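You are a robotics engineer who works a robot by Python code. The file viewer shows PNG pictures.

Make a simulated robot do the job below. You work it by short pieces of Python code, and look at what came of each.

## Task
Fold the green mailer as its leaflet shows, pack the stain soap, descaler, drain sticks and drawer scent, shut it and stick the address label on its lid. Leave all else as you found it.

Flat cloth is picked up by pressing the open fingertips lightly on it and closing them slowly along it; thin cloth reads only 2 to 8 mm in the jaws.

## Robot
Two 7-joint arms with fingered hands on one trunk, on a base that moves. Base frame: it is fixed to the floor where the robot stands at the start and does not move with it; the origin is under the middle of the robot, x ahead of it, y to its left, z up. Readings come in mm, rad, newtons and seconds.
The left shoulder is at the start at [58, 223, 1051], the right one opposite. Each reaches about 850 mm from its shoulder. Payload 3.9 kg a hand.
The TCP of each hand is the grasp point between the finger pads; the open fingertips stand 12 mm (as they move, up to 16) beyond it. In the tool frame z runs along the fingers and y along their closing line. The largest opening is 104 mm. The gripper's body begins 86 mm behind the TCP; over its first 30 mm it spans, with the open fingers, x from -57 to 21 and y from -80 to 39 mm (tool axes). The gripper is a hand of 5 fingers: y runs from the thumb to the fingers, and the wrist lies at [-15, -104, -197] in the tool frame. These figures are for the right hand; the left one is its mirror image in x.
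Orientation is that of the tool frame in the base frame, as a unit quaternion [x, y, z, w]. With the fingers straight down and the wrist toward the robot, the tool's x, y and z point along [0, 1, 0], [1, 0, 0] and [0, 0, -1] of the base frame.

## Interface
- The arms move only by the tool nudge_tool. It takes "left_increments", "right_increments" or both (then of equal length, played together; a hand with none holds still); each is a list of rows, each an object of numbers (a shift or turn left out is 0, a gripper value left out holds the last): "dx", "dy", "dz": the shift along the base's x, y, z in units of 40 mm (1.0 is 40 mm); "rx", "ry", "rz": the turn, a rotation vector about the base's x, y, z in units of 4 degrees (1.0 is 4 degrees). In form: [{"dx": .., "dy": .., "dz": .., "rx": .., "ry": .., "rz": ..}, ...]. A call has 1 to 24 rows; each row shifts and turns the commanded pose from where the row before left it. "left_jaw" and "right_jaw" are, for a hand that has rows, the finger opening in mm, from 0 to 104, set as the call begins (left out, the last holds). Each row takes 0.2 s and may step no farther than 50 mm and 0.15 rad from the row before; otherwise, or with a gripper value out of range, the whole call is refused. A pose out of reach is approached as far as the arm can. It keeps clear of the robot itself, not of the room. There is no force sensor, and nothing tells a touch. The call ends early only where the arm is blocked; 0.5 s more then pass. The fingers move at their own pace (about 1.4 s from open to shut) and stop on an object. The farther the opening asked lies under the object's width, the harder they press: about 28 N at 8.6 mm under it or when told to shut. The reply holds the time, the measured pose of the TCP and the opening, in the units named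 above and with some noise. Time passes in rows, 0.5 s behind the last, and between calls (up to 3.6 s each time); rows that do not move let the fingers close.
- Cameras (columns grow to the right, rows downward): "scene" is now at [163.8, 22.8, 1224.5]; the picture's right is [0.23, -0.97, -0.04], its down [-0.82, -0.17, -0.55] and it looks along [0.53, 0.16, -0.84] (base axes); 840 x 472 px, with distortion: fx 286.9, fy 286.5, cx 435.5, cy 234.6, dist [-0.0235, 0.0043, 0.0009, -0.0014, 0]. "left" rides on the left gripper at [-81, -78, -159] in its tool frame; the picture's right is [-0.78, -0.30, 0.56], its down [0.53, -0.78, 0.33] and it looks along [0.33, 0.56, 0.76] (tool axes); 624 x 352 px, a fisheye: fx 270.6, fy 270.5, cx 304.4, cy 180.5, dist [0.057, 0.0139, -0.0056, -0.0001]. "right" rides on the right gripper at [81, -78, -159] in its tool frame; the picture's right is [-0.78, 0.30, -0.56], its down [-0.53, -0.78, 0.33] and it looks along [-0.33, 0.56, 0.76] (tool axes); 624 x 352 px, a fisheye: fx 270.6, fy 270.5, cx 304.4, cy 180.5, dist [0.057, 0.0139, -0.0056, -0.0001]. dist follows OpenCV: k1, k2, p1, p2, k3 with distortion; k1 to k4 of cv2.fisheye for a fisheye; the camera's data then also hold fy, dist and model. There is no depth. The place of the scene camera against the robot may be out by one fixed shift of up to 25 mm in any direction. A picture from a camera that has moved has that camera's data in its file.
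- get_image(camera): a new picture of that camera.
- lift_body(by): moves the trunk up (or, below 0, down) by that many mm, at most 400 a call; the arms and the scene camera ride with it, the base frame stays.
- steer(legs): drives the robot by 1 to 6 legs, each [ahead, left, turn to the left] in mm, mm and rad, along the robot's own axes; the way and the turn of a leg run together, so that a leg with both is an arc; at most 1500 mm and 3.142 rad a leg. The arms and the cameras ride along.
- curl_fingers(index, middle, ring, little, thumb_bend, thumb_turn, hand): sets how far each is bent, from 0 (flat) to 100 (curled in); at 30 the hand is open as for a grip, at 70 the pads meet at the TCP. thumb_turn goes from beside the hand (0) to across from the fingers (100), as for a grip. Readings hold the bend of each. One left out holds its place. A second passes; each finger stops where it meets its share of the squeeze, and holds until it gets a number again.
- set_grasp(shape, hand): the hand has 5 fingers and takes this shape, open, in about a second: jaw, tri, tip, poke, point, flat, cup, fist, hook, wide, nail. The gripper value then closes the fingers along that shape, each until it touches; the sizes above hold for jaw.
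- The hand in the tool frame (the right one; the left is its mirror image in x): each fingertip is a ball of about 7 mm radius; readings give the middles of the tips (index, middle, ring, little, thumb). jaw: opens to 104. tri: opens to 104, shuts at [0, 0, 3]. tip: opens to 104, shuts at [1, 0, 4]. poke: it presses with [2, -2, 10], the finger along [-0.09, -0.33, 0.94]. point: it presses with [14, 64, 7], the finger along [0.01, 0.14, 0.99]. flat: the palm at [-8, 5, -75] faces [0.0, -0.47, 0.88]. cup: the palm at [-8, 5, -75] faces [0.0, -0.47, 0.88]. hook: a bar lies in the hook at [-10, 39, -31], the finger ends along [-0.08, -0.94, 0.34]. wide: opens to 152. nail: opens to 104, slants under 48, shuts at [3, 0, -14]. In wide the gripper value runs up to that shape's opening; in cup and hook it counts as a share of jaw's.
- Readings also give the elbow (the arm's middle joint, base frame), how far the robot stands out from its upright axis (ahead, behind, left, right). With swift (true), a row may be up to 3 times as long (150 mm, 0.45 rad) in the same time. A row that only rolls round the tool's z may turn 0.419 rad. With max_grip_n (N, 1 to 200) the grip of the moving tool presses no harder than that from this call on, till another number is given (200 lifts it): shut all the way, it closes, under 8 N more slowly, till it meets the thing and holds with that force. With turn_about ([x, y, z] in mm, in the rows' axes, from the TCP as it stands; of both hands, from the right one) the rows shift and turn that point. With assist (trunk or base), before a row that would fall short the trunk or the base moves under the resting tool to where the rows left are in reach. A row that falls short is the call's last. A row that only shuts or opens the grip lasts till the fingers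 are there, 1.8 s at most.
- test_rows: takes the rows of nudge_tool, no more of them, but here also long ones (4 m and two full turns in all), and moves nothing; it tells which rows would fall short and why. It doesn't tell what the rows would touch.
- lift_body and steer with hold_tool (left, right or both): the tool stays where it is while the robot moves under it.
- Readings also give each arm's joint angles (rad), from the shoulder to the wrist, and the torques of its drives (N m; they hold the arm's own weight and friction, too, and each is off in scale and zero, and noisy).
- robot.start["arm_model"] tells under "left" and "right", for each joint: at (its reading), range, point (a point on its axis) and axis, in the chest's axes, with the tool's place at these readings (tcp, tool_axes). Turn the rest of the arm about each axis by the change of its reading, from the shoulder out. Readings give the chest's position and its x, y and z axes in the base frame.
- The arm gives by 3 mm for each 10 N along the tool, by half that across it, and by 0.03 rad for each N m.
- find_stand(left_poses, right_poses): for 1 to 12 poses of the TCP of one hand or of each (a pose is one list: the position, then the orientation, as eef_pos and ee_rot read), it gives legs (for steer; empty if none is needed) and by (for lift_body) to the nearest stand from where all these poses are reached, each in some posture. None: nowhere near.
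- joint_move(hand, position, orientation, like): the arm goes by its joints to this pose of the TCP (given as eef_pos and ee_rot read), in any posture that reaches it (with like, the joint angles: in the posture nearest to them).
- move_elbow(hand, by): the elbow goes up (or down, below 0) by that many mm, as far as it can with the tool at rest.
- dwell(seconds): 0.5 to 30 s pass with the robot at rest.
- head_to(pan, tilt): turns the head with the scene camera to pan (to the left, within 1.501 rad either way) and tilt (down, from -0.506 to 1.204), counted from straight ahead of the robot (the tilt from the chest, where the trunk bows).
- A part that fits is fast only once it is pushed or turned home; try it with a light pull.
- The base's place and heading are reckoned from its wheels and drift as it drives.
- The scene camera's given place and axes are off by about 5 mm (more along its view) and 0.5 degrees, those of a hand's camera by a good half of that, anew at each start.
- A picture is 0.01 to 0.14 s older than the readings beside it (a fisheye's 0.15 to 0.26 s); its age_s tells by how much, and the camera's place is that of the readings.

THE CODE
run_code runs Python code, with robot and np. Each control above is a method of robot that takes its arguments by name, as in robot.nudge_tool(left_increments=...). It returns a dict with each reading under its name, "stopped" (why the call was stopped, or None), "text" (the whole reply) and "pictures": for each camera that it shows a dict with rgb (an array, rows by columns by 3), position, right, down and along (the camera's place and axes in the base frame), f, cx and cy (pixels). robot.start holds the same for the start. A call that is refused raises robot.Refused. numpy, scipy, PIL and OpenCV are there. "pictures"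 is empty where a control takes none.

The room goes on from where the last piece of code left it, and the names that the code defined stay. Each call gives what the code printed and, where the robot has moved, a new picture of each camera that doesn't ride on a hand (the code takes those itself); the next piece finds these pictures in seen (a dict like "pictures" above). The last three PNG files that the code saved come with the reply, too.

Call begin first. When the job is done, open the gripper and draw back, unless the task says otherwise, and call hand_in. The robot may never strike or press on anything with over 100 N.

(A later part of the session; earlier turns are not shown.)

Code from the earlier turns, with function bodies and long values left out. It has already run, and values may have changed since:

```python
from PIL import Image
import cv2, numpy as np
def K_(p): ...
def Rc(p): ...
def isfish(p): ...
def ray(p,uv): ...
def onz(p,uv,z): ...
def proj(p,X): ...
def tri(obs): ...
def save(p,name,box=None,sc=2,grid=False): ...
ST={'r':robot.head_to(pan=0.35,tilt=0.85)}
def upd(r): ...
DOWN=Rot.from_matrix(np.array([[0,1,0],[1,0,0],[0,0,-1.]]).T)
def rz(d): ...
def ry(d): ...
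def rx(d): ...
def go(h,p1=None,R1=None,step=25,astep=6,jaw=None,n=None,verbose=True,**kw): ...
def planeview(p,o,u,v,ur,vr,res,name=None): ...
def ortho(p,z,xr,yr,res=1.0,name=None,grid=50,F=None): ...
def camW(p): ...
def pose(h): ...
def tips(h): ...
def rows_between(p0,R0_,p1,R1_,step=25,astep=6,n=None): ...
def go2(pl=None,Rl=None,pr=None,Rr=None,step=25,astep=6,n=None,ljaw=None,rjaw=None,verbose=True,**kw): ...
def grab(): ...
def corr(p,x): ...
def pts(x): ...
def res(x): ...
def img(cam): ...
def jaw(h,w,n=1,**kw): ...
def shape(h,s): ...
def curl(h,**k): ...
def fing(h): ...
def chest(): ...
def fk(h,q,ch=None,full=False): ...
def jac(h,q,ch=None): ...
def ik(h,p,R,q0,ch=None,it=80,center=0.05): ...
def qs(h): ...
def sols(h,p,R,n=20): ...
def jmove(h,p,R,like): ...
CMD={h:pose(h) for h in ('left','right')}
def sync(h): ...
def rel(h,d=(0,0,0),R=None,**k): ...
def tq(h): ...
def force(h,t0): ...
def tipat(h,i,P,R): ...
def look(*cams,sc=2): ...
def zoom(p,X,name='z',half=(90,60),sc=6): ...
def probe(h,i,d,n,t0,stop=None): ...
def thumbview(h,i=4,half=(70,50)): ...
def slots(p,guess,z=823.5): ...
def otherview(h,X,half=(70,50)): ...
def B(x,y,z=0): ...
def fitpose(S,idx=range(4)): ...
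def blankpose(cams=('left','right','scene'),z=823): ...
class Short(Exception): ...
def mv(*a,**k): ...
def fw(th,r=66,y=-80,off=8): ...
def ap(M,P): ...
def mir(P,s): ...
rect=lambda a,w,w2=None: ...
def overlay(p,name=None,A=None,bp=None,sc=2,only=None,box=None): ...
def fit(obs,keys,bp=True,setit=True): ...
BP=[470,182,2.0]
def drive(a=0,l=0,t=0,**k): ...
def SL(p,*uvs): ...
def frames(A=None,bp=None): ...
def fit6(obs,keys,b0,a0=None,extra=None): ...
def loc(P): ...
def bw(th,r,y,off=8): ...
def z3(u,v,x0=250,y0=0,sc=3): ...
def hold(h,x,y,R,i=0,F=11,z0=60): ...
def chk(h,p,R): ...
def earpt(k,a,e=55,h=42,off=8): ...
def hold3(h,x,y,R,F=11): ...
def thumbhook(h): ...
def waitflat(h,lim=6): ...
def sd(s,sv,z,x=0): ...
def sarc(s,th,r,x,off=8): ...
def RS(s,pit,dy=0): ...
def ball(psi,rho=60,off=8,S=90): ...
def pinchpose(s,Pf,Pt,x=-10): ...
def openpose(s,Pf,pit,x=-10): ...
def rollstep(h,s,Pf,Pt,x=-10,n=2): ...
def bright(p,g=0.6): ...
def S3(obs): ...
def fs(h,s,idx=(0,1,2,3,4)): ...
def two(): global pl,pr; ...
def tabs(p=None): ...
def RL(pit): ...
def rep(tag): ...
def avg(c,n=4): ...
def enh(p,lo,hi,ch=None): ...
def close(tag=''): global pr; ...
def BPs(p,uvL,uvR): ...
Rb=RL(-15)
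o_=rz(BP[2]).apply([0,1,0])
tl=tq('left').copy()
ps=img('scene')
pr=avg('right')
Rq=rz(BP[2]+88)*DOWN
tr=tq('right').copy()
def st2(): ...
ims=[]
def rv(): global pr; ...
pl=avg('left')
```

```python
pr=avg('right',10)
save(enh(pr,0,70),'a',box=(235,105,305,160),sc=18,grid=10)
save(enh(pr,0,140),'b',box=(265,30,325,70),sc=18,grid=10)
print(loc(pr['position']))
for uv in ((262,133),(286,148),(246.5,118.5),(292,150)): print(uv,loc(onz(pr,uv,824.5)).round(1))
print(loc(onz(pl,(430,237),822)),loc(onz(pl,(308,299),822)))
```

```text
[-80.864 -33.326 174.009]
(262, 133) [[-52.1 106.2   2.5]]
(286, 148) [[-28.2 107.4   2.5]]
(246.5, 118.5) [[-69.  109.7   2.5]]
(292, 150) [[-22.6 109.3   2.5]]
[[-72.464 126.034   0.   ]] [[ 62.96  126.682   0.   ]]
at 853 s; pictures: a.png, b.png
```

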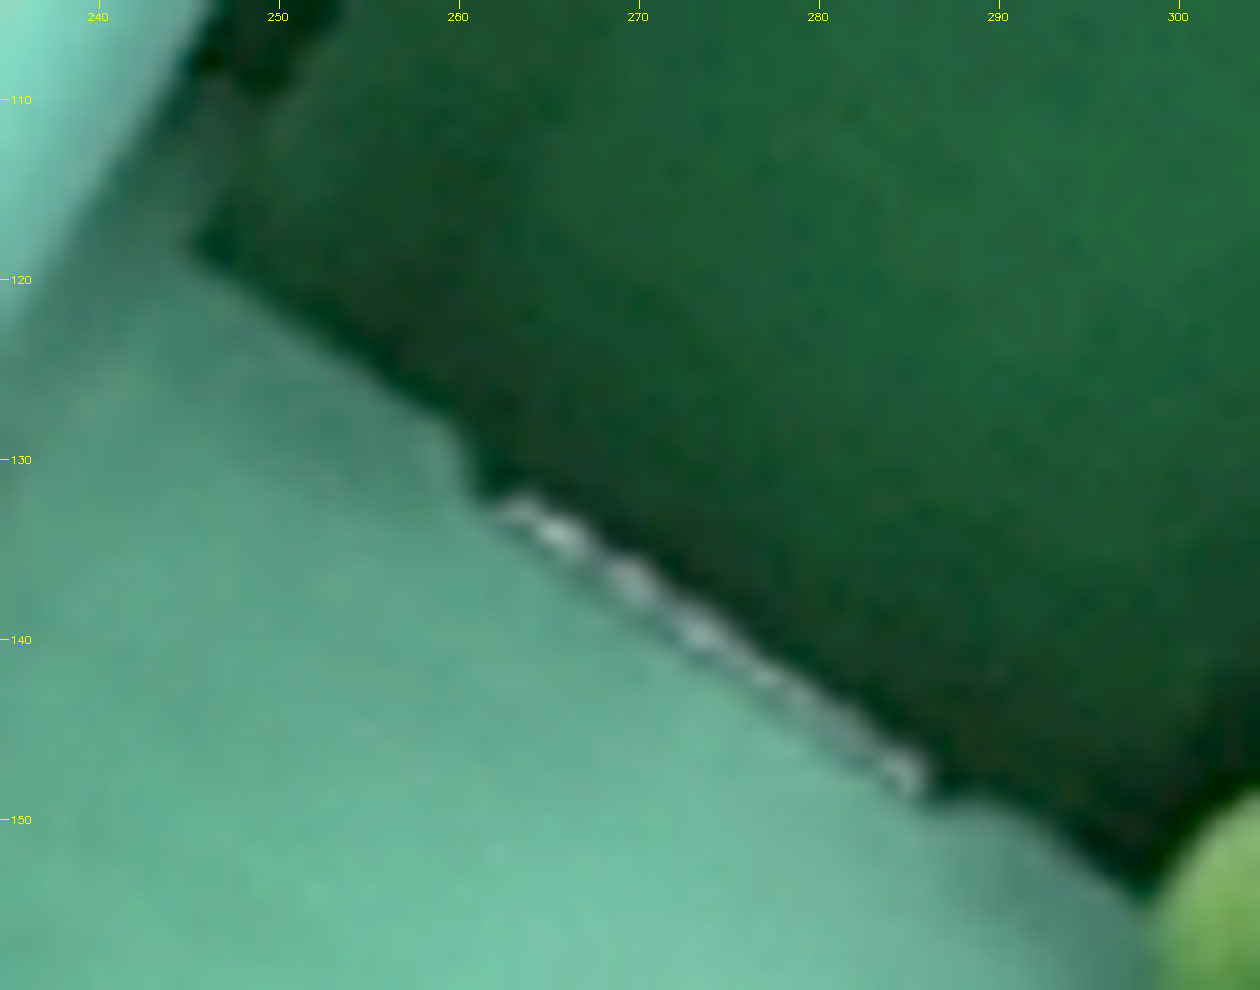

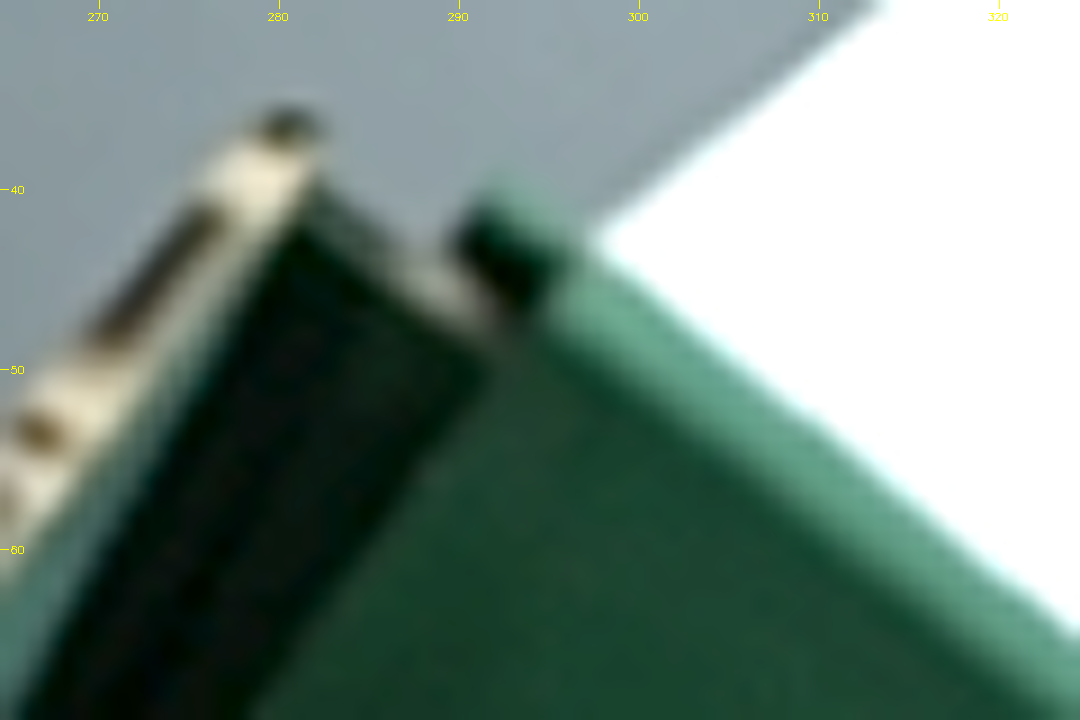

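```python
mv(right=(CMD['right'][0]-o_*14,Rq),left=(CMD['left'][0]+o_*3+[0,0,8],Rb),step=3,v=False);st2()
mv(left=(CMD['left'][0]+o_*10+[0,0,25],Rb),step=8,v=False)
Ro=RL(0)
mv(left=(B(-10,205,105),Ro),step=15,v=False)
shape('left','point');upd(robot.dwell(seconds=1));print(ST['r']['left_fingertips'][0])
print(chk('left',*tipat('left',0,B(-12,140,18),Ro)))
mv(left=tipat('left',0,B(-9,146,20),Ro),step=12,v=False);upd(robot.dwell(seconds=0.5))
print(loc(tips('left')).round(0),ST['r']['left_elbow'],loc(tips('right'))[0])
pl=avg('left');save(bright(img('scene')),'b',box=(320,90,480,220),sc=6,grid=True);save(bright(pl),'c',box=(230,60,430,260),sc=5,grid=True)
```

```text
R 11.7 19.3 [ 1.2 -6.8 -1.3] L [-1.3  4.8 12.3] [[120.0, 88.0], [123.0, 88.0], [119.0, 91.0]]
[-14.5, 62.5, -0.9]
ik [ 1.1   0.99 -1.04  1.76  1.73 -1.19 -0.81] e 0.0 m 0.75 elbow [ 198.  633. 1014.] wrist [ 445.  459. 1036.]
None
[[-11. 146.  20.]
 [ 14. 216.  77.]
 [ 28. 219.  83.]
 [ 40. 220.  86.]
 [-15. 179.  47.]] [-40.7, 668.9, 1035.9] [-10.835 100.816  16.074]
at 863 s; pictures: scene, b.png, c.png
```

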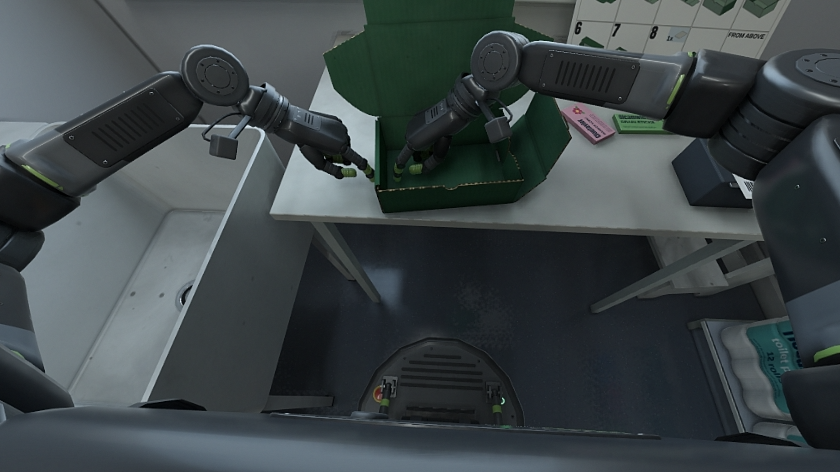

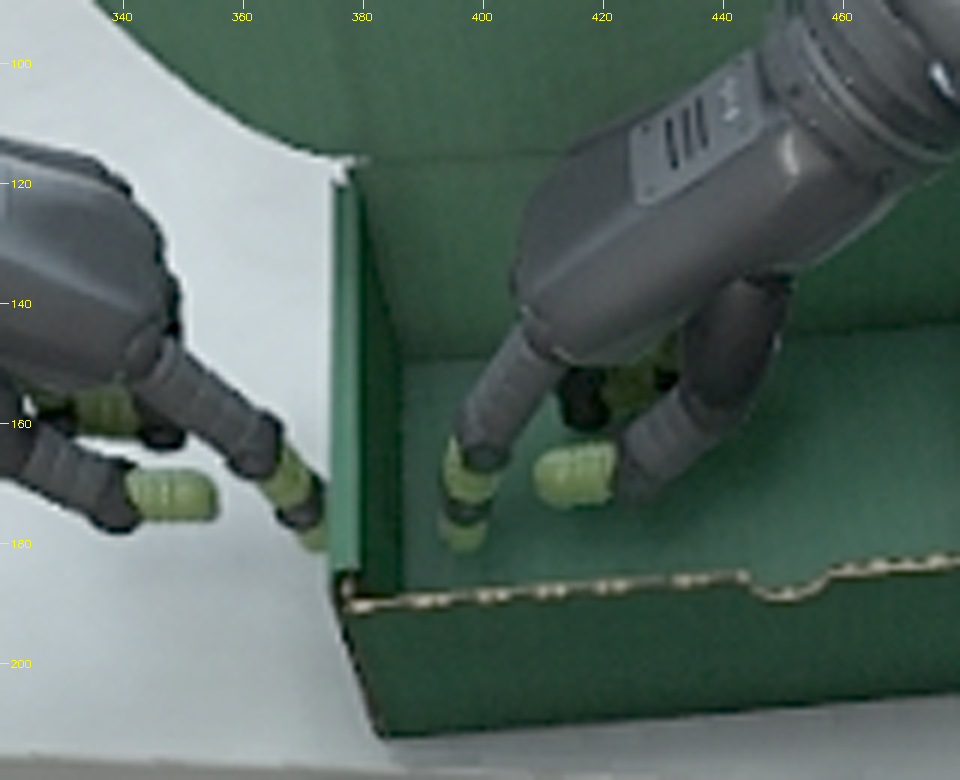

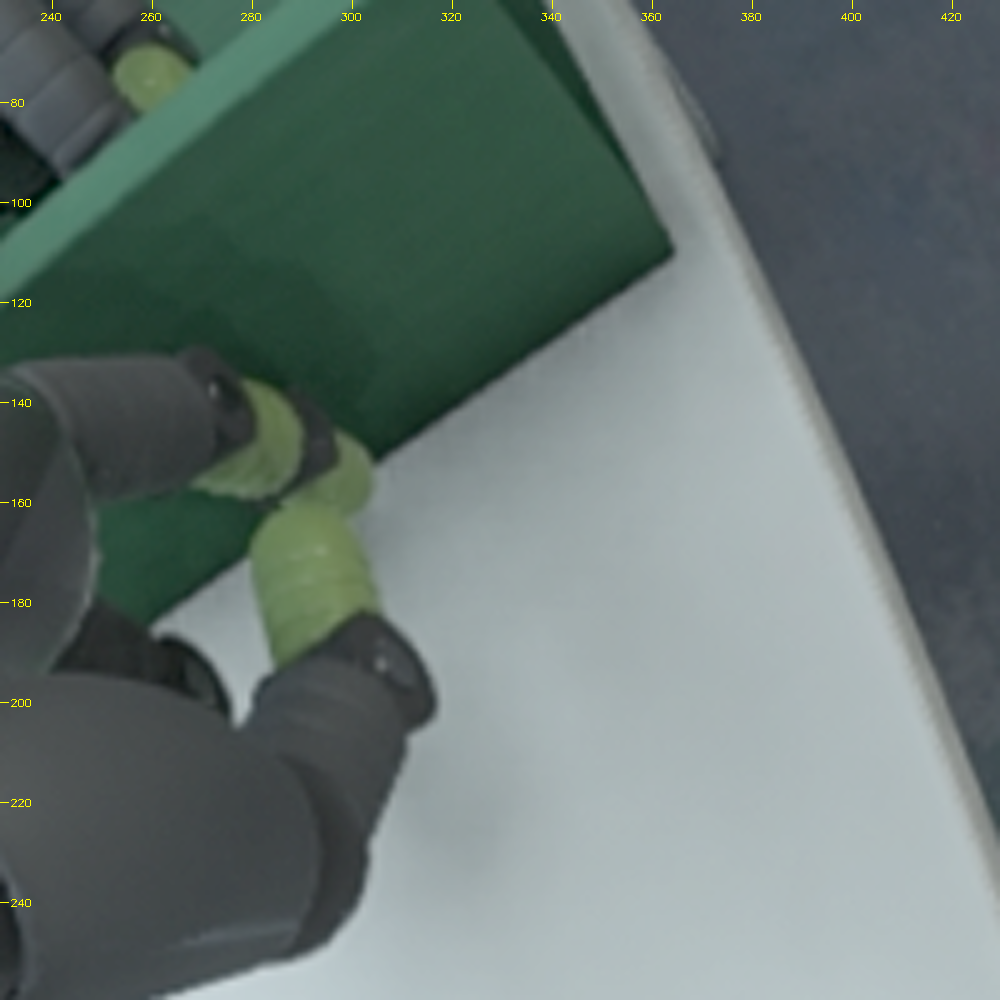

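```python
pr=avg('right',10)
save(bright(pr),'a',sc=2,grid=40)
u,v=proj(pr,B(-38,118,2)[None])[0].astype(int)
save(enh(pr,0,70),'b',box=(u-35,v-28,u+35,v+27),sc=18,grid=10)
u,v=proj(pr,B(-70,124,78)[None])[0].astype(int)
save(enh(pr,0,140),'c',box=(u-30,max(v-20,0),u+30,v+20),sc=18,grid=10)
```

```text
at 863 s; pictures: a.png, b.png, c.png
```

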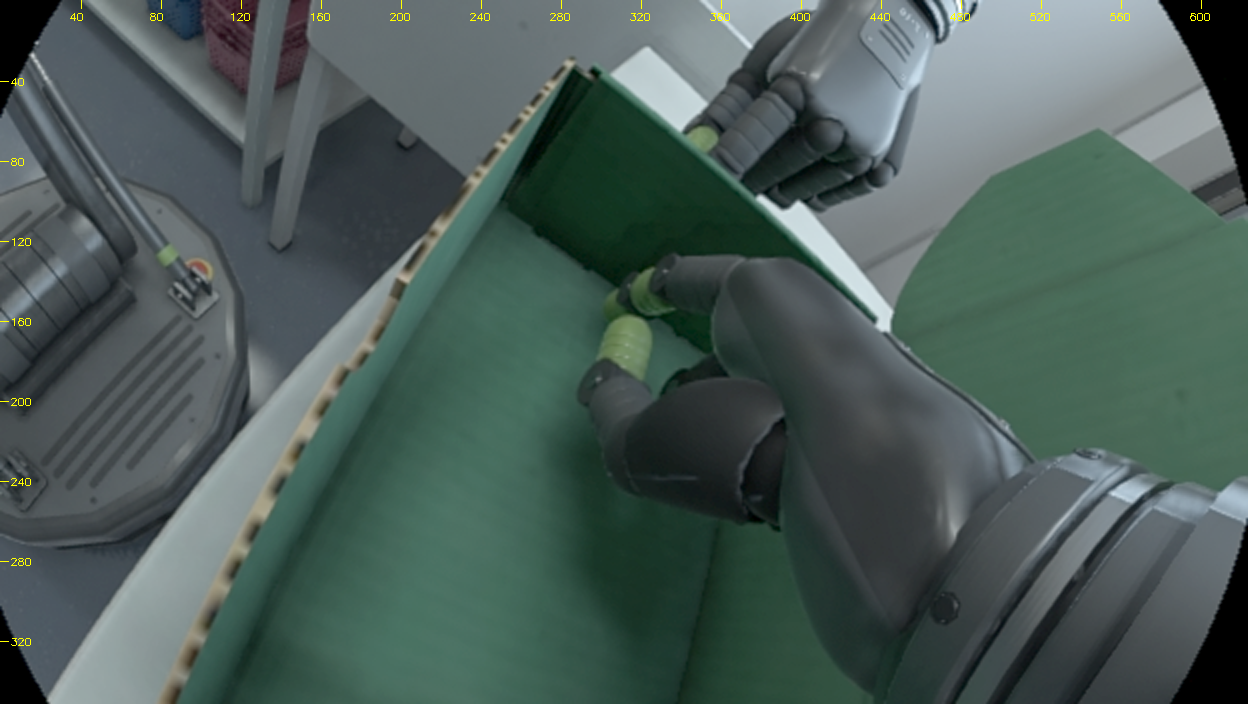

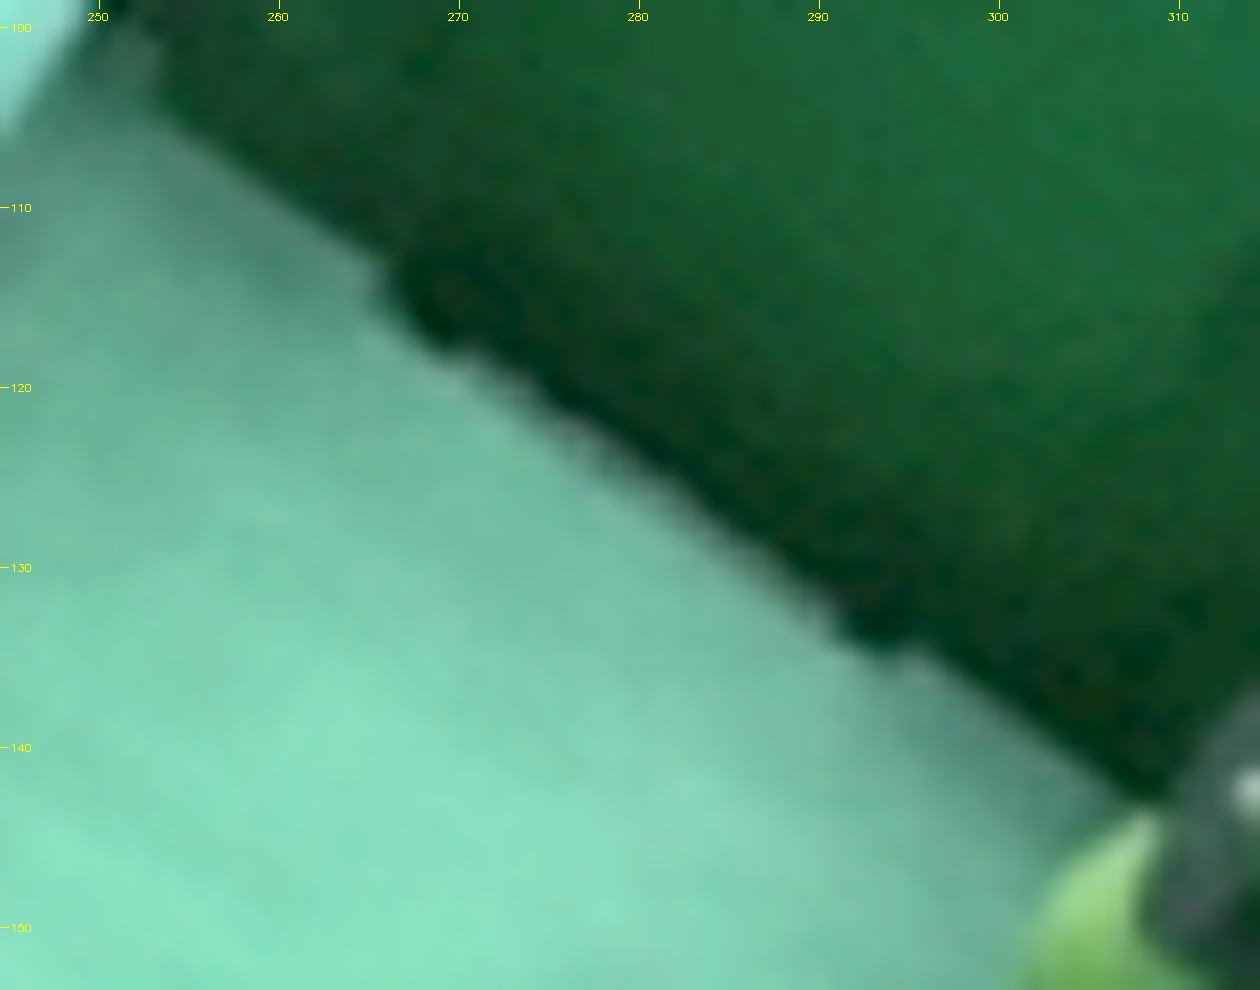

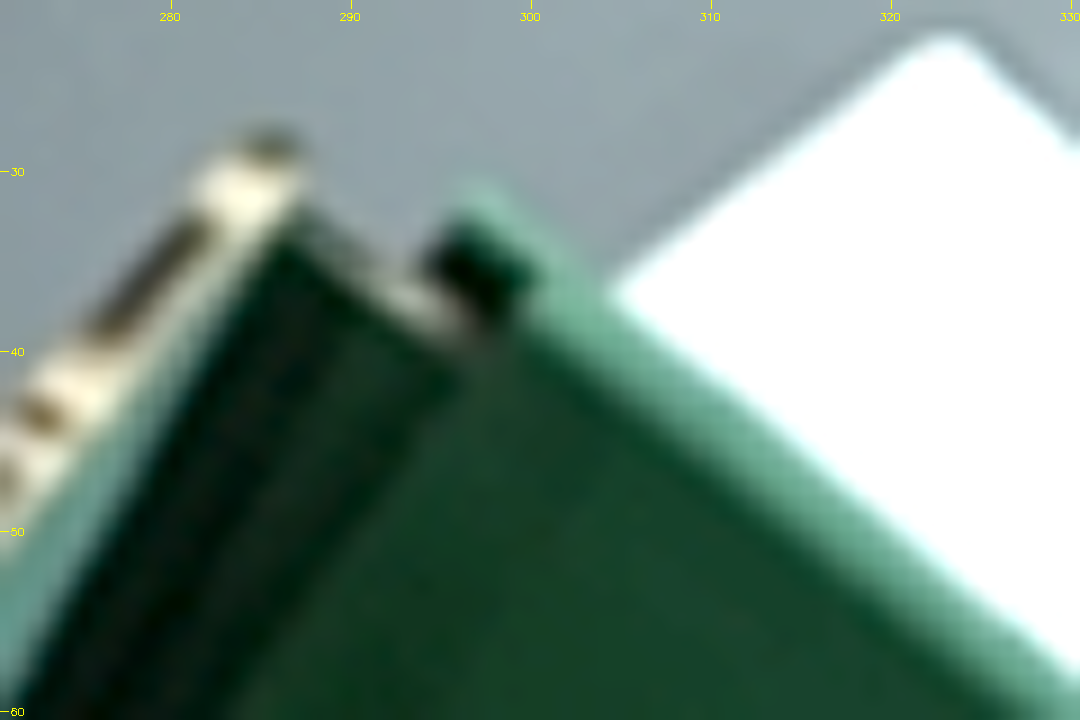

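```python
ps=img('scene')
r_=BPs(ps,(383,212),(514,203.8));print(r_)
print(loc(onz(pl,(364,110),822)),loc(onz(pl,(261,184),822)))
mv(left=(CMD['left'][0]+o_*12+[0,0,100],Ro),step=15,v=False)
shape('left','jaw');jaw('left',0,5)
Rb=RL(-10)
mv(left=tipat('left',1,B(8,127,108),Rb),step=12,v=False);upd(robot.dwell(seconds=0.5))
print(loc(tips('left')).round(1))
ps=img('scene');pr=avg('right');pl=avg('left')
save(bright(ps),'a',box=(340,90,480,220),sc=7,grid=True);save(bright(pr),'b',box=(260,20,460,180),sc=5,grid=True);save(bright(pl),'c',box=(250,130,450,300),sc=5,grid=True)
```

```text
([np.float64(469.5), np.float64(159.3), np.float64(7.2)], np.float64(243.5420248891217))
[[-74.875 135.574   0.   ]] [[ 42.792 135.767   0.   ]]
[[-11.5 129.  106.7]
 [  6.3 125.2 108.5]
 [ 22.5 125.3 111.1]
 [ 37.2 125.7 122.8]
 [ -4.  126.2 111. ]]
at 873 s; pictures: scene, a.png, b.png, c.png
```

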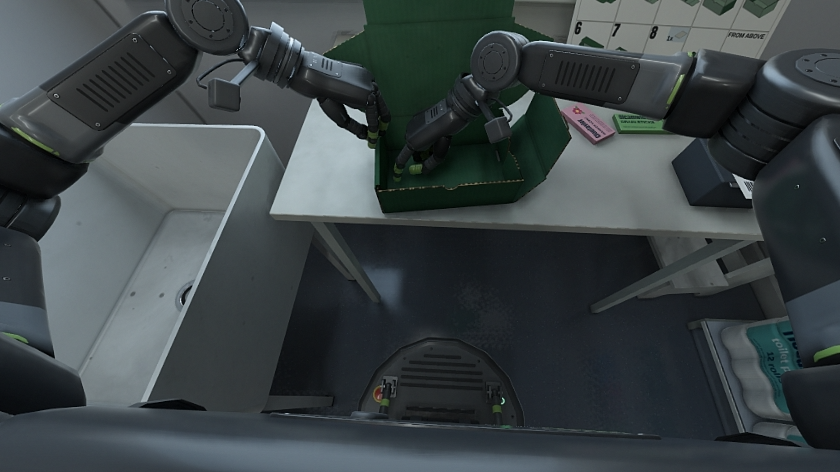

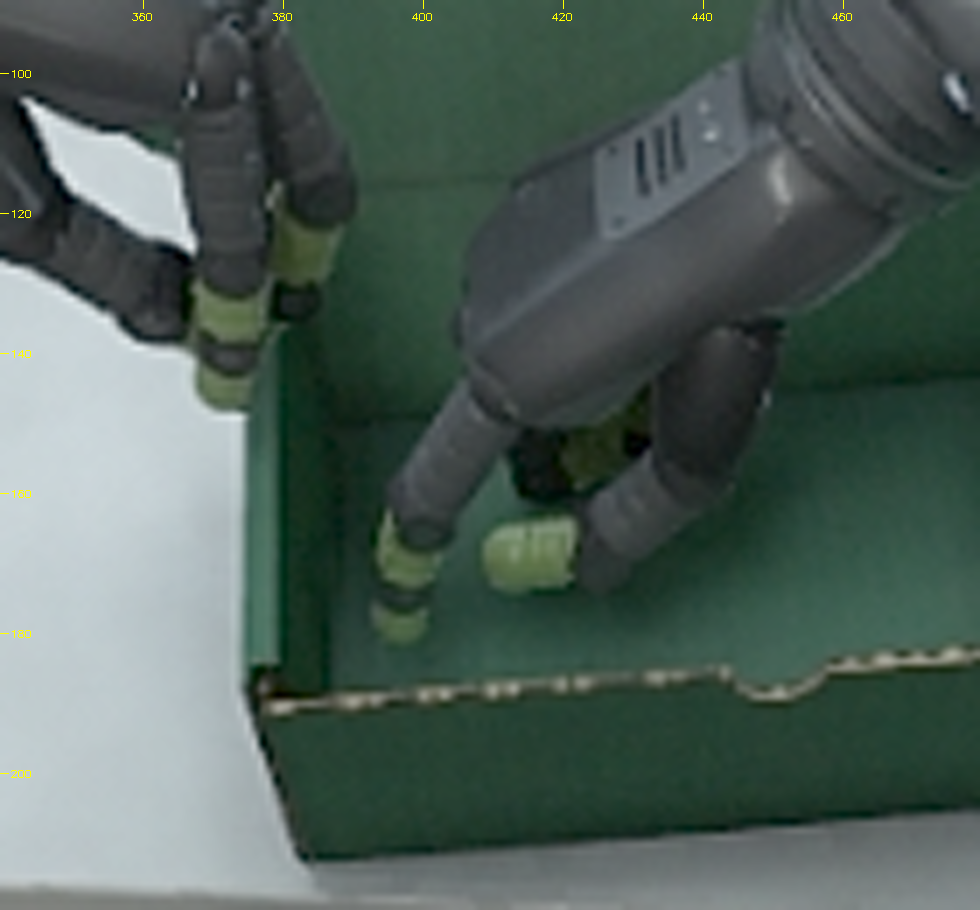

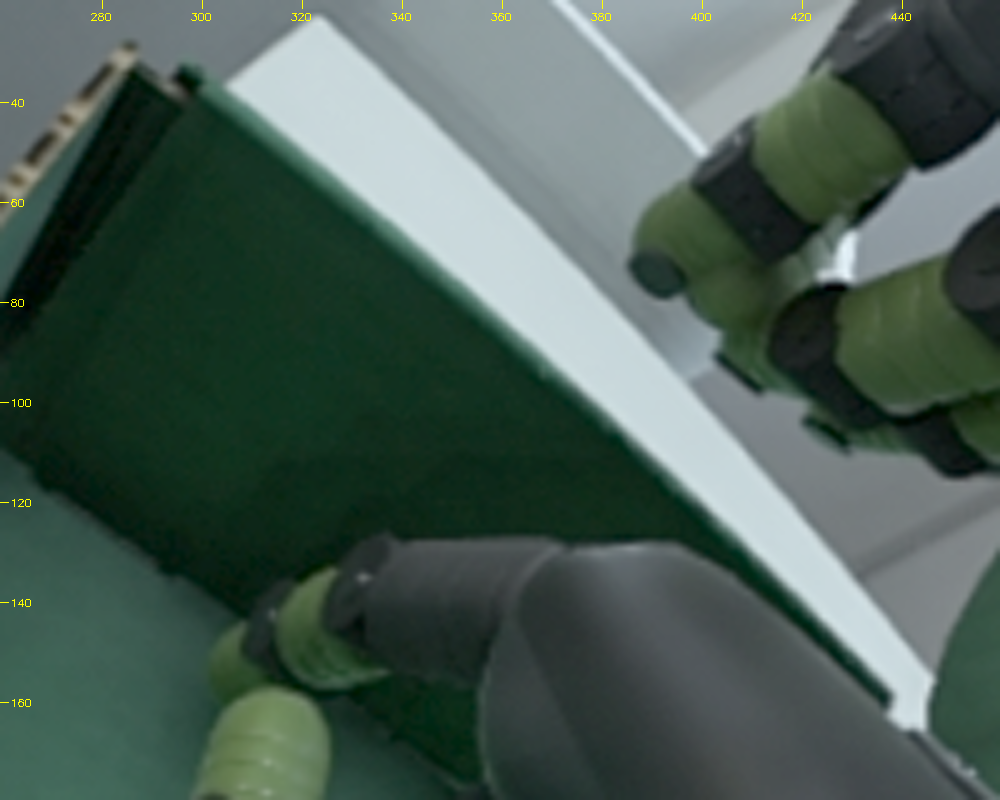

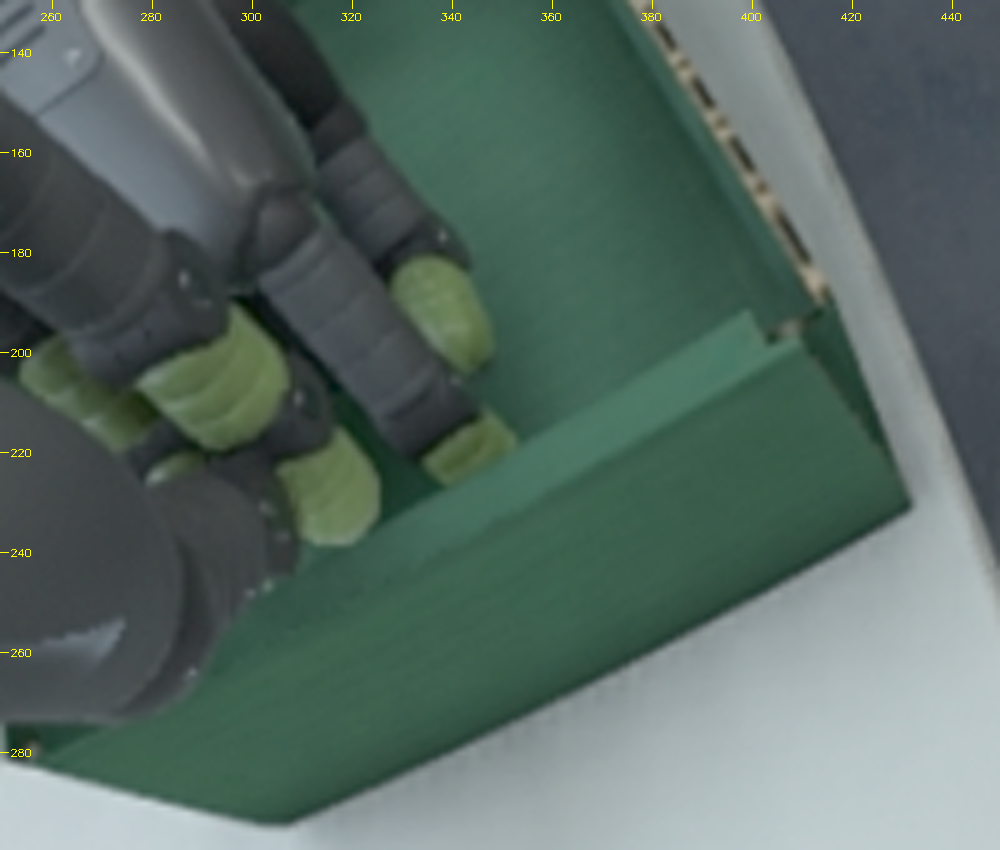

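```python
print('inner top front',loc(tri([(pl,(399.5,192)),(pr,(300,39)),(ps,(379.2,184))])[0]))
print('outer top front',loc(tri([(pl,(410,198.5)),(pr,(297,31)),(ps,(374.8,186.5))])[0]))
print('inner top back',loc(tri([(pr,(437,160.5)),(ps,(379,119.5))])[0]))
print('outer bottom',loc(onz(pl,(432,230.5),822)),loc(onz(pl,(307,294),822)))
for uv in ((399.5,192),(325,234.5)): print(loc(onz(pl,uv,822+79)))
print(proj(pl,tips('left')[[0]]),proj(pr,tips('left')[[0,1]]),proj(ps,tips('left')[[0]]))
```

```text
inner top front [-72.812 124.084  77.616]
outer top front [-77.028 132.01   76.528]
inner top back [ 75.604 122.329  78.845]
outer bottom [[-76.88  131.271   0.   ]] [[ 74.053 129.782   0.   ]]
[[-73.422 125.045  79.   ]]
[[ -5.795 123.173  79.   ]]
[[312.319 225.277]] [[395.406  67.266]
 [414.327  85.773]] [[372.308 142.497]]
at 873 s; pictures: none, as the robot has not moved
```

```python
mv(left=(CMD['left'][0]-o_*3+[0,0,-15],Rb),step=6,v=False);upd(robot.dwell(seconds=0.5));tl=tq('left').copy()
ims=[]
def rv2():
    global pr
    pr=avg('right',4);ims.append(np.hstack([cv2.resize(enh(pr,0,80)[95:150,245:315],None,fx=8,fy=8,interpolation=cv2.INTER_CUBIC),cv2.resize(enh(pr,0,150)[20:75,270:340],None,fx=8,fy=8,interpolation=cv2.INTER_CUBIC)]))
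rv2()
for k in range(14):
    rel('left',(0,0,-2.5),v=False);f=force('left',tl)
    print(loc(tips('left'))[[0,1,4]][:,1:].round(1).tolist(),f.round(1))
    if f[2]>30 or loc(tips('left'))[1][2]<79: break
rv2()
mv(left=(CMD['left'][0]+[0,0,30],Rb),step=5,v=False);upd(robot.dwell(seconds=1.5));rv2()
Image.fromarray(np.vstack(ims)).save('a.png')
```

```text
[[128.4, 88.1], [124.6, 89.9], [125.6, 92.4]] [-0.6  0.8  1.2]
[[127.7, 88.0], [124.0, 89.9], [124.9, 92.4]] [-0.9  1.2  3.8]
[[126.5, 86.4], [122.7, 88.4], [123.7, 90.8]] [-0.4  1.4  8. ]
[[126.5, 86.1], [122.8, 88.1], [123.7, 90.5]] [-1.4  1.1 12.3]
[[126.5, 86.1], [122.8, 88.1], [123.8, 90.5]] [-2.3  1.3 16.2]
[[126.2, 86.0], [122.5, 88.0], [123.4, 90.4]] [-3.1  1.5 21.9]
[[126.1, 85.9], [123.6, 86.5], [123.3, 90.3]] [-3.1  2.3 25.4]
[[126.1, 85.9], [123.6, 86.5], [123.4, 90.3]] [-2.5  1.1 29.5]
[[128.7, 87.7], [124.4, 89.3], [124.4, 91.3]] [-3.9  3.1 34.1]
at 882 s; pictures: scene, a.png
```

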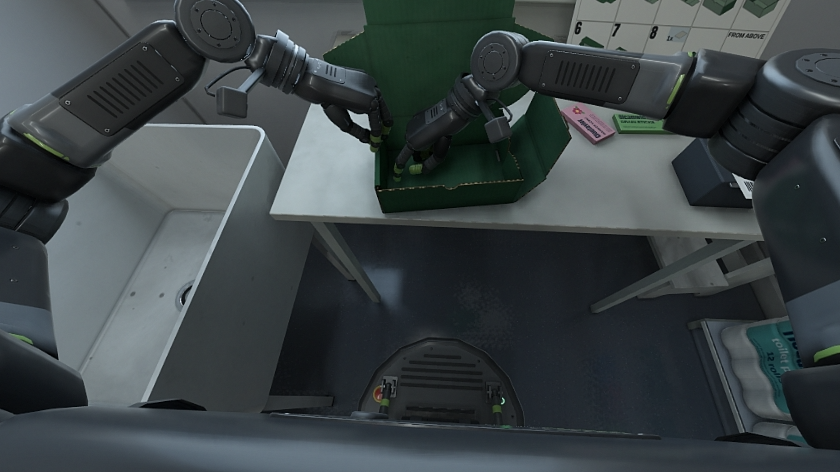

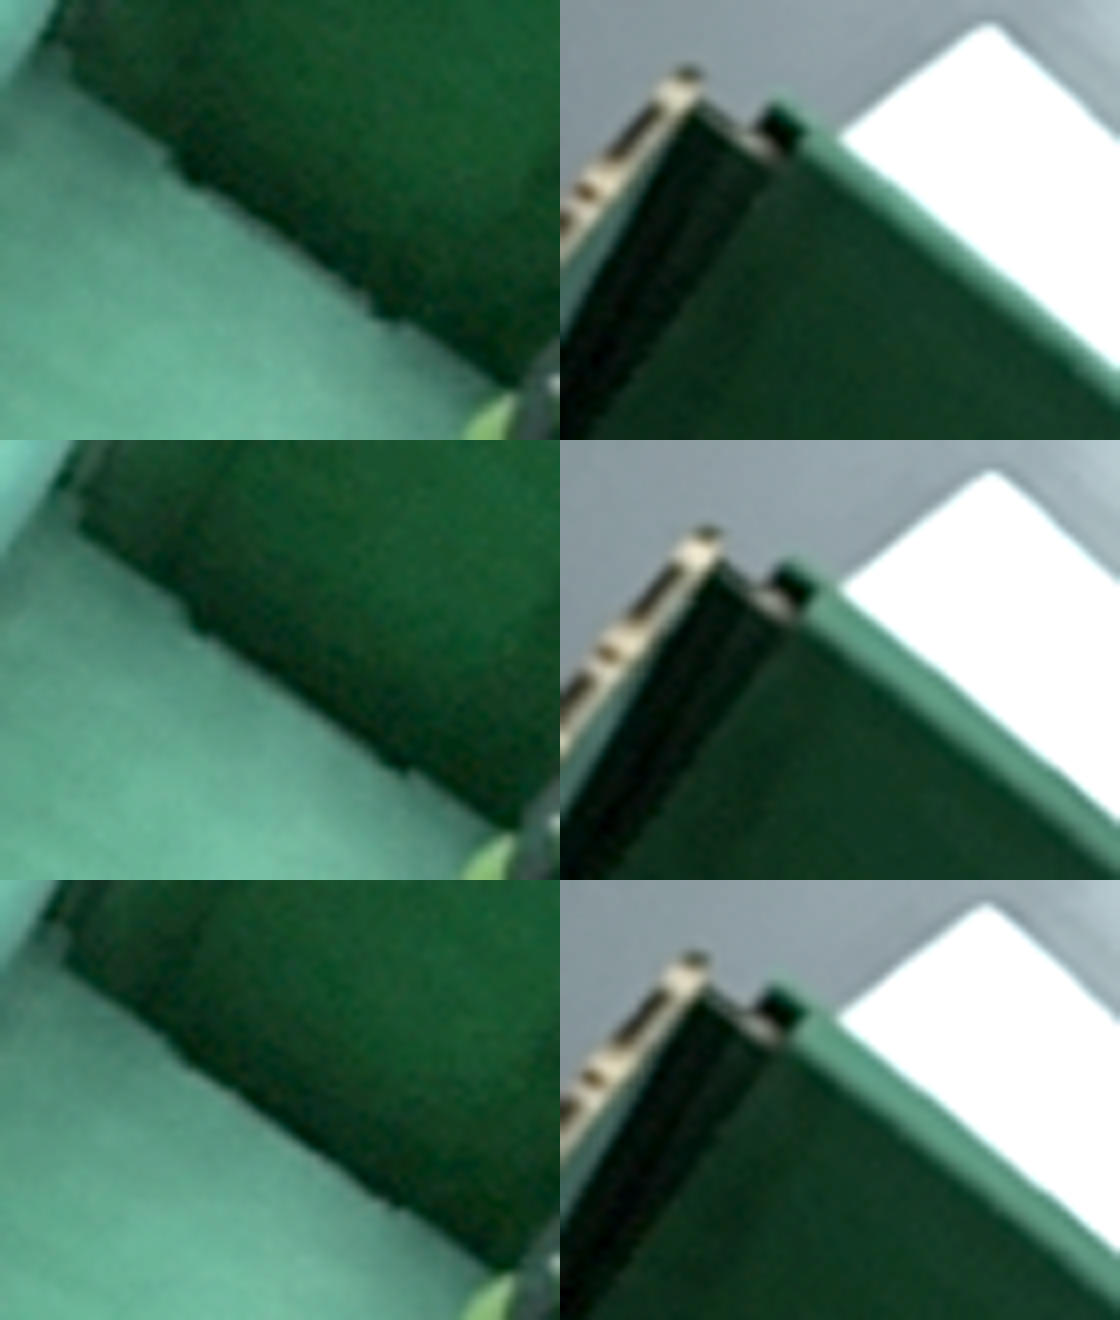

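```python
mv(right=tipat('right',0,B(-12,70,30),Rq),step=10,v=False)
mv(right=tipat('right',0,B(-12,40,200),Rq),left=(B(0,150,150),RL(0)),step=20,v=False)
shape('right','jaw');shape('left','tri');jaw('left',76,2)
Rh=rz(BP[2]-72)*DOWN
mv(right=(B(-10,-215,215),rz(BP[2]+90)*ry(-20)*DOWN),left=(B(0,60,150),Rh),step=20,v=False);upd(robot.dwell(seconds=0.5))
ps=img('scene');pr=avg('right');pl=avg('left')
save(bright(ps),'a',box=(330,40,610,240),sc=4,grid=True);save(bright(pr),'b',sc=2,grid=40);save(bright(pl),'c',sc=2,grid=40)
```

```text
at 892 s; pictures: scene, a.png, b.png, c.png
```

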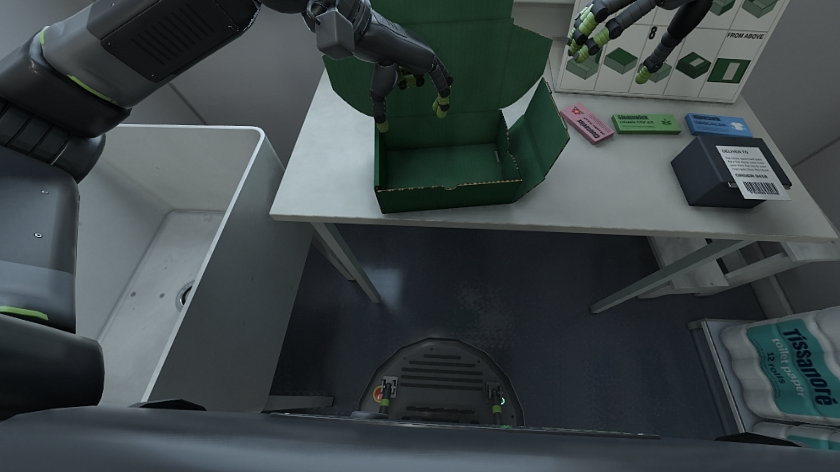

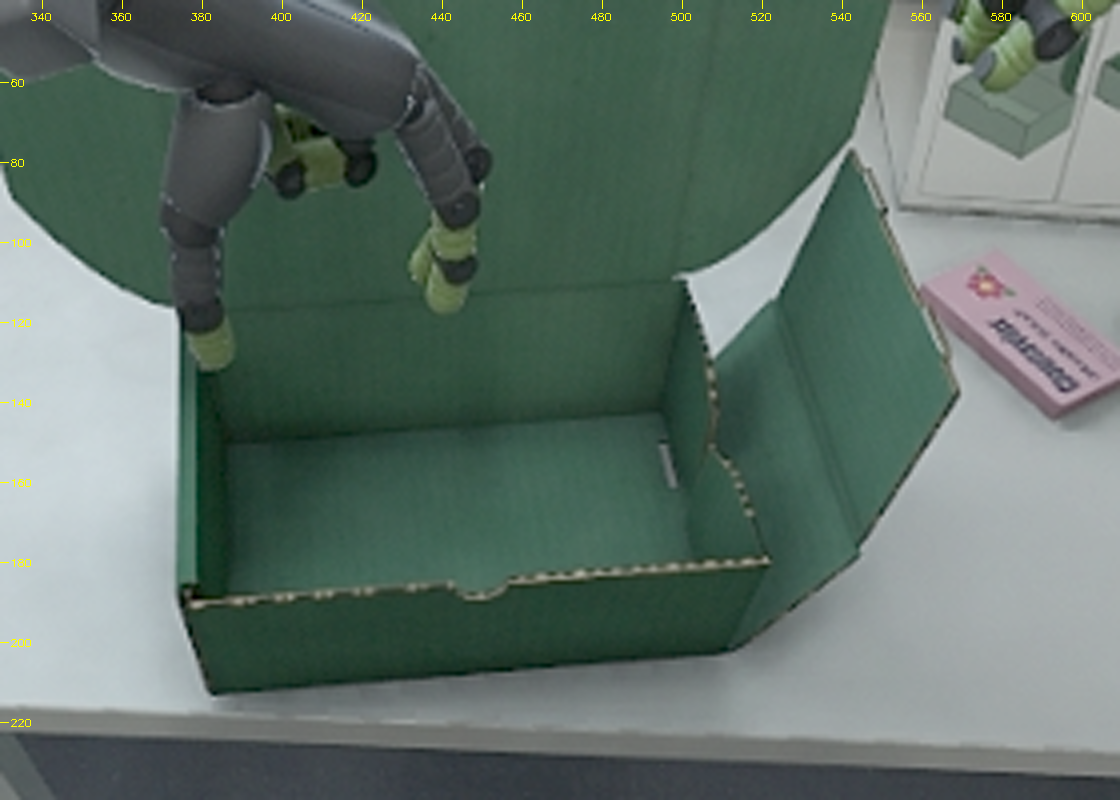

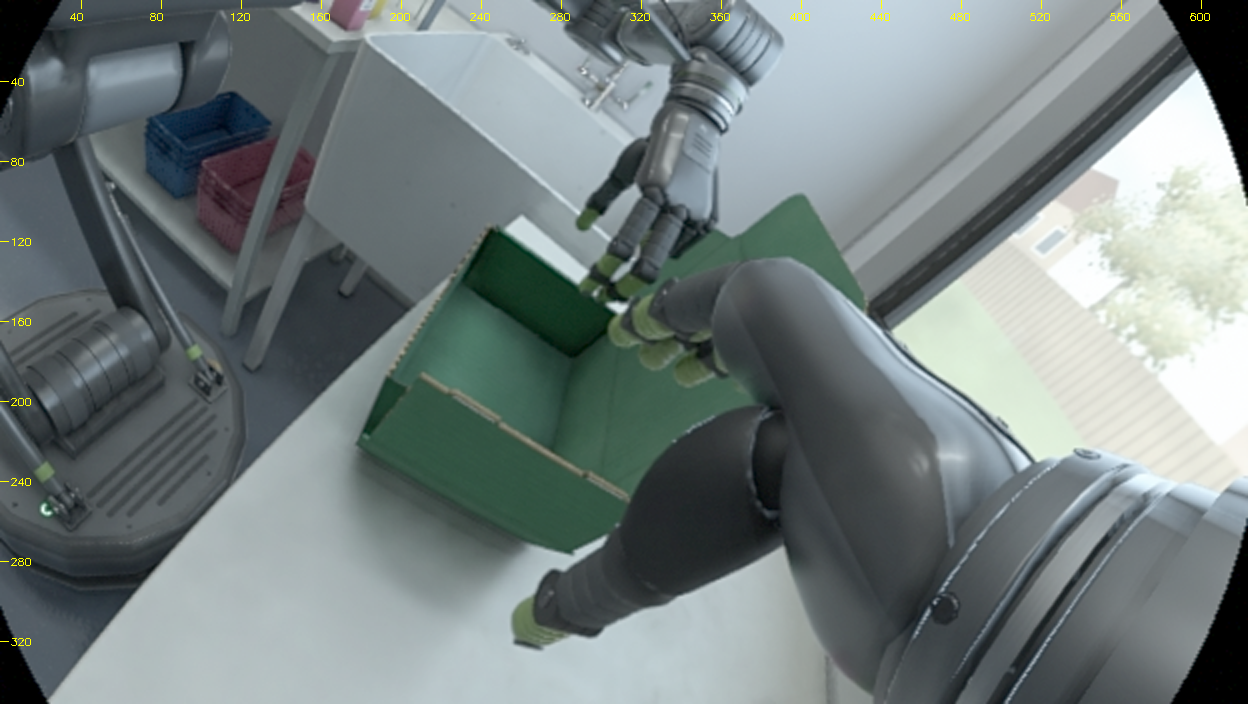

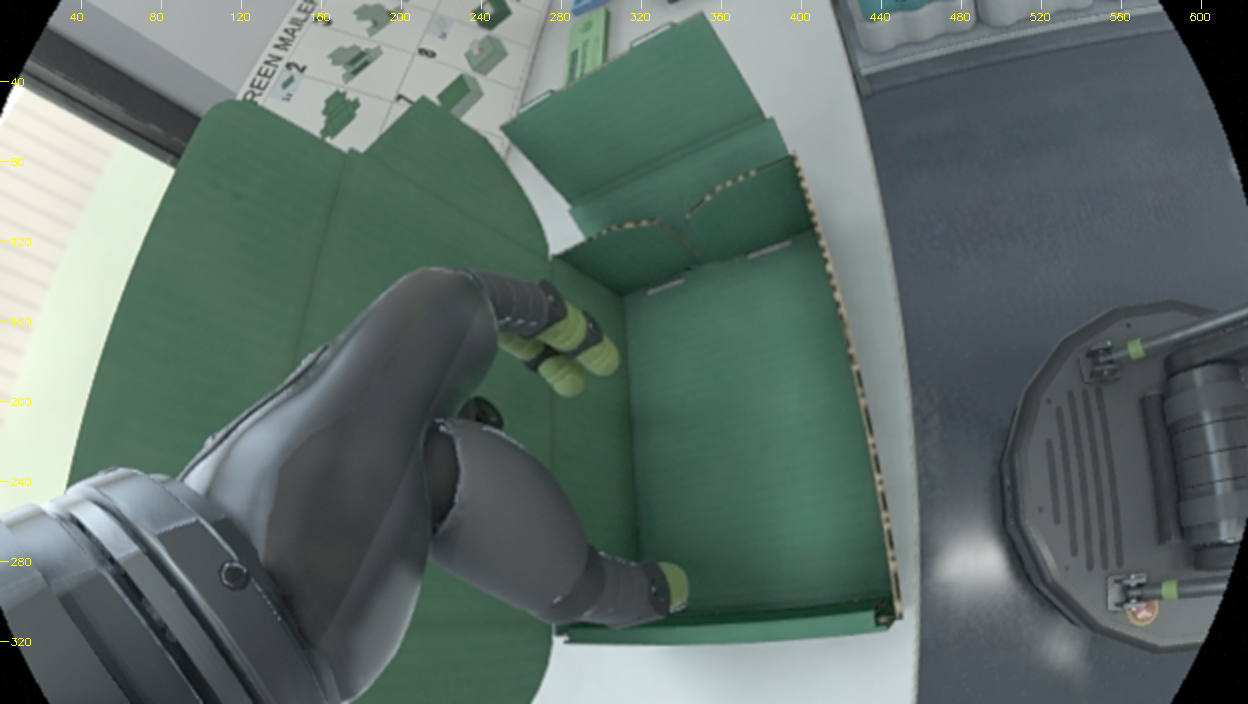

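```python
r_=BPs(ps,(382.5,212.3),(513.5,201.3));print(r_);BP[:]=r_[0]
print('slots',loc(onz(pl,(384.5,124.5),823.5)),loc(onz(pl,(332.5,143),823.5)),loc(onz(ps,(496.3,155.5),823.5)))
print('flap top front',loc(tri([(pl,(351,6)),(ps,(569,137.5)),(pr,(211,188))])[0]),'back',loc(tri([(pl,(250.5,63)),(ps,(542.5,76.5))])[0]))
print('T front',loc(tri([(pl,(386,59)),(ps,(544,177.5)),(pr,(179.5,221))])[0]))
print('front wall top R',loc(tri([(pl,(397,77)),(ps,(521.5,179.3))])[0]),'back wall top R',loc(tri([(pl,(277,128)),(ps,(500.5,109))])[0]))
print('ear FR tip',loc(tri([(pl,(343.5,108)),(ps,(507,151))])[0]))
Rh=rz(BP[2]-72)*DOWN
t0=hold3('left',10,35,Rh)
for P,pit in (((-72,133),-35),((-50,134),-38),((10,138),-45),(ball(62),-45)):
    p,R,w,_=openpose(-1,P,pit,-7);chk('right',p,R)
```

```text
([np.float64(472.4), np.float64(160.4), np.float64(8.5)], np.float64(245.26923881614488))
slots [[ -41.88  -109.154    1.5  ]] [[  38.118 -109.415    1.5  ]] [[  37.556 -112.094    1.5  ]]
flap top front [ -69.025 -170.458  146.473] back [  71.992 -171.588  145.913]
T front [ -75.116 -161.003   62.194]
front wall top R [ -82.472 -116.776   72.265] back wall top R [  84.804 -115.513   74.339]
ear FR tip [  -9.706 -110.668   62.808]
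left holds [[14.0, -11.0, 9.0], [30.0, -5.0, 10.0], [-6.0, 79.0, 10.0]] [-1.   0.  15.9]
ik [ 1.04  0.7  -0.57  1.09  2.16 -1.71 -1.39] e 0.0 m 0.3 elbow [ 247. -281.  973.] wrist [ 546. -275. 1025.]
ik [ 0.98  0.66 -0.51  1.14  2.15 -1.68 -1.36] e 0.0 m 0.33 elbow [ 245. -270.  957.] wrist [ 543. -256. 1013.]
ik [ 0.86  0.53 -0.39  1.24  2.11 -1.6  -1.29] e 0.0 m 0.41 elbow [ 241. -237.  918.] wrist [ 535. -202.  986.]
ik [ 0.82  0.47 -0.42  1.3   2.05 -1.52 -1.28] e 0.0 m 0.49 elbow [ 239. -218.  901.] wrist [ 528. -159.  968.]
at 897 s; pictures: scene
```

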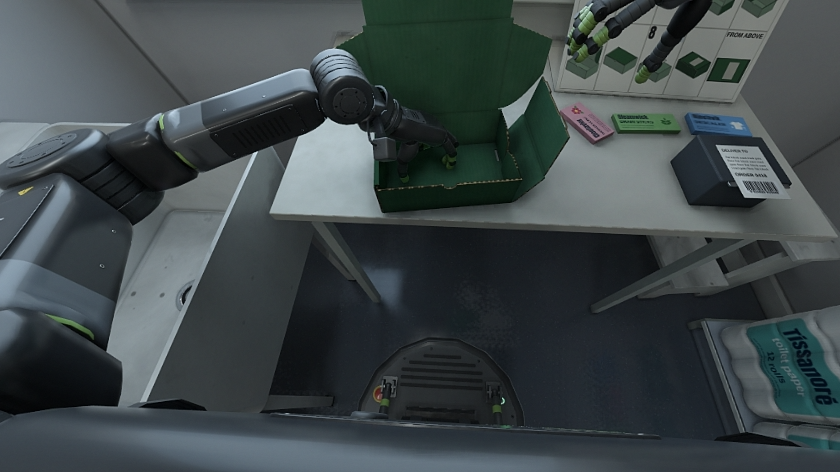

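```python
BP[:2]=B(-1,1.5,0)[:2]
def op(P,pit): return openpose(-1,P,pit,-7)[:2]
mv(right=op((-85,185),-35),rjaw=104,step=15,v=False)
mv(right=op((-74,133),-35),step=10,v=False);print(fs('right',-1),ST['r']['right_elbow'])
mv(right=[op((-50,134),-38),op((-20,139),-42),op((10,138),-45)],step=8,astep=3,v=False);print(fs('right',-1),ST['r']['right_elbow'],force('left',t0).round(1))
upd(robot.dwell(seconds=0.5))
pl=avg('left');save(bright(img('scene')),'a',box=(380,40,660,240),sc=4,grid=True);save(bright(pl),'b',box=(150,0,450,200),sc=4,grid=True)
```

```text
[(-77, 132), (-75, 131), (-78, 134), (-91, 150), (-174, 65)] [336.0, -206.9, 1032.2]
[(7, 137), (9, 137), (6, 140), (-10, 153), (-77, 54)] [327.4, -181.9, 976.1] [-0.8  0.3 15.3]
at 905 s; pictures: scene, a.png, b.png
```

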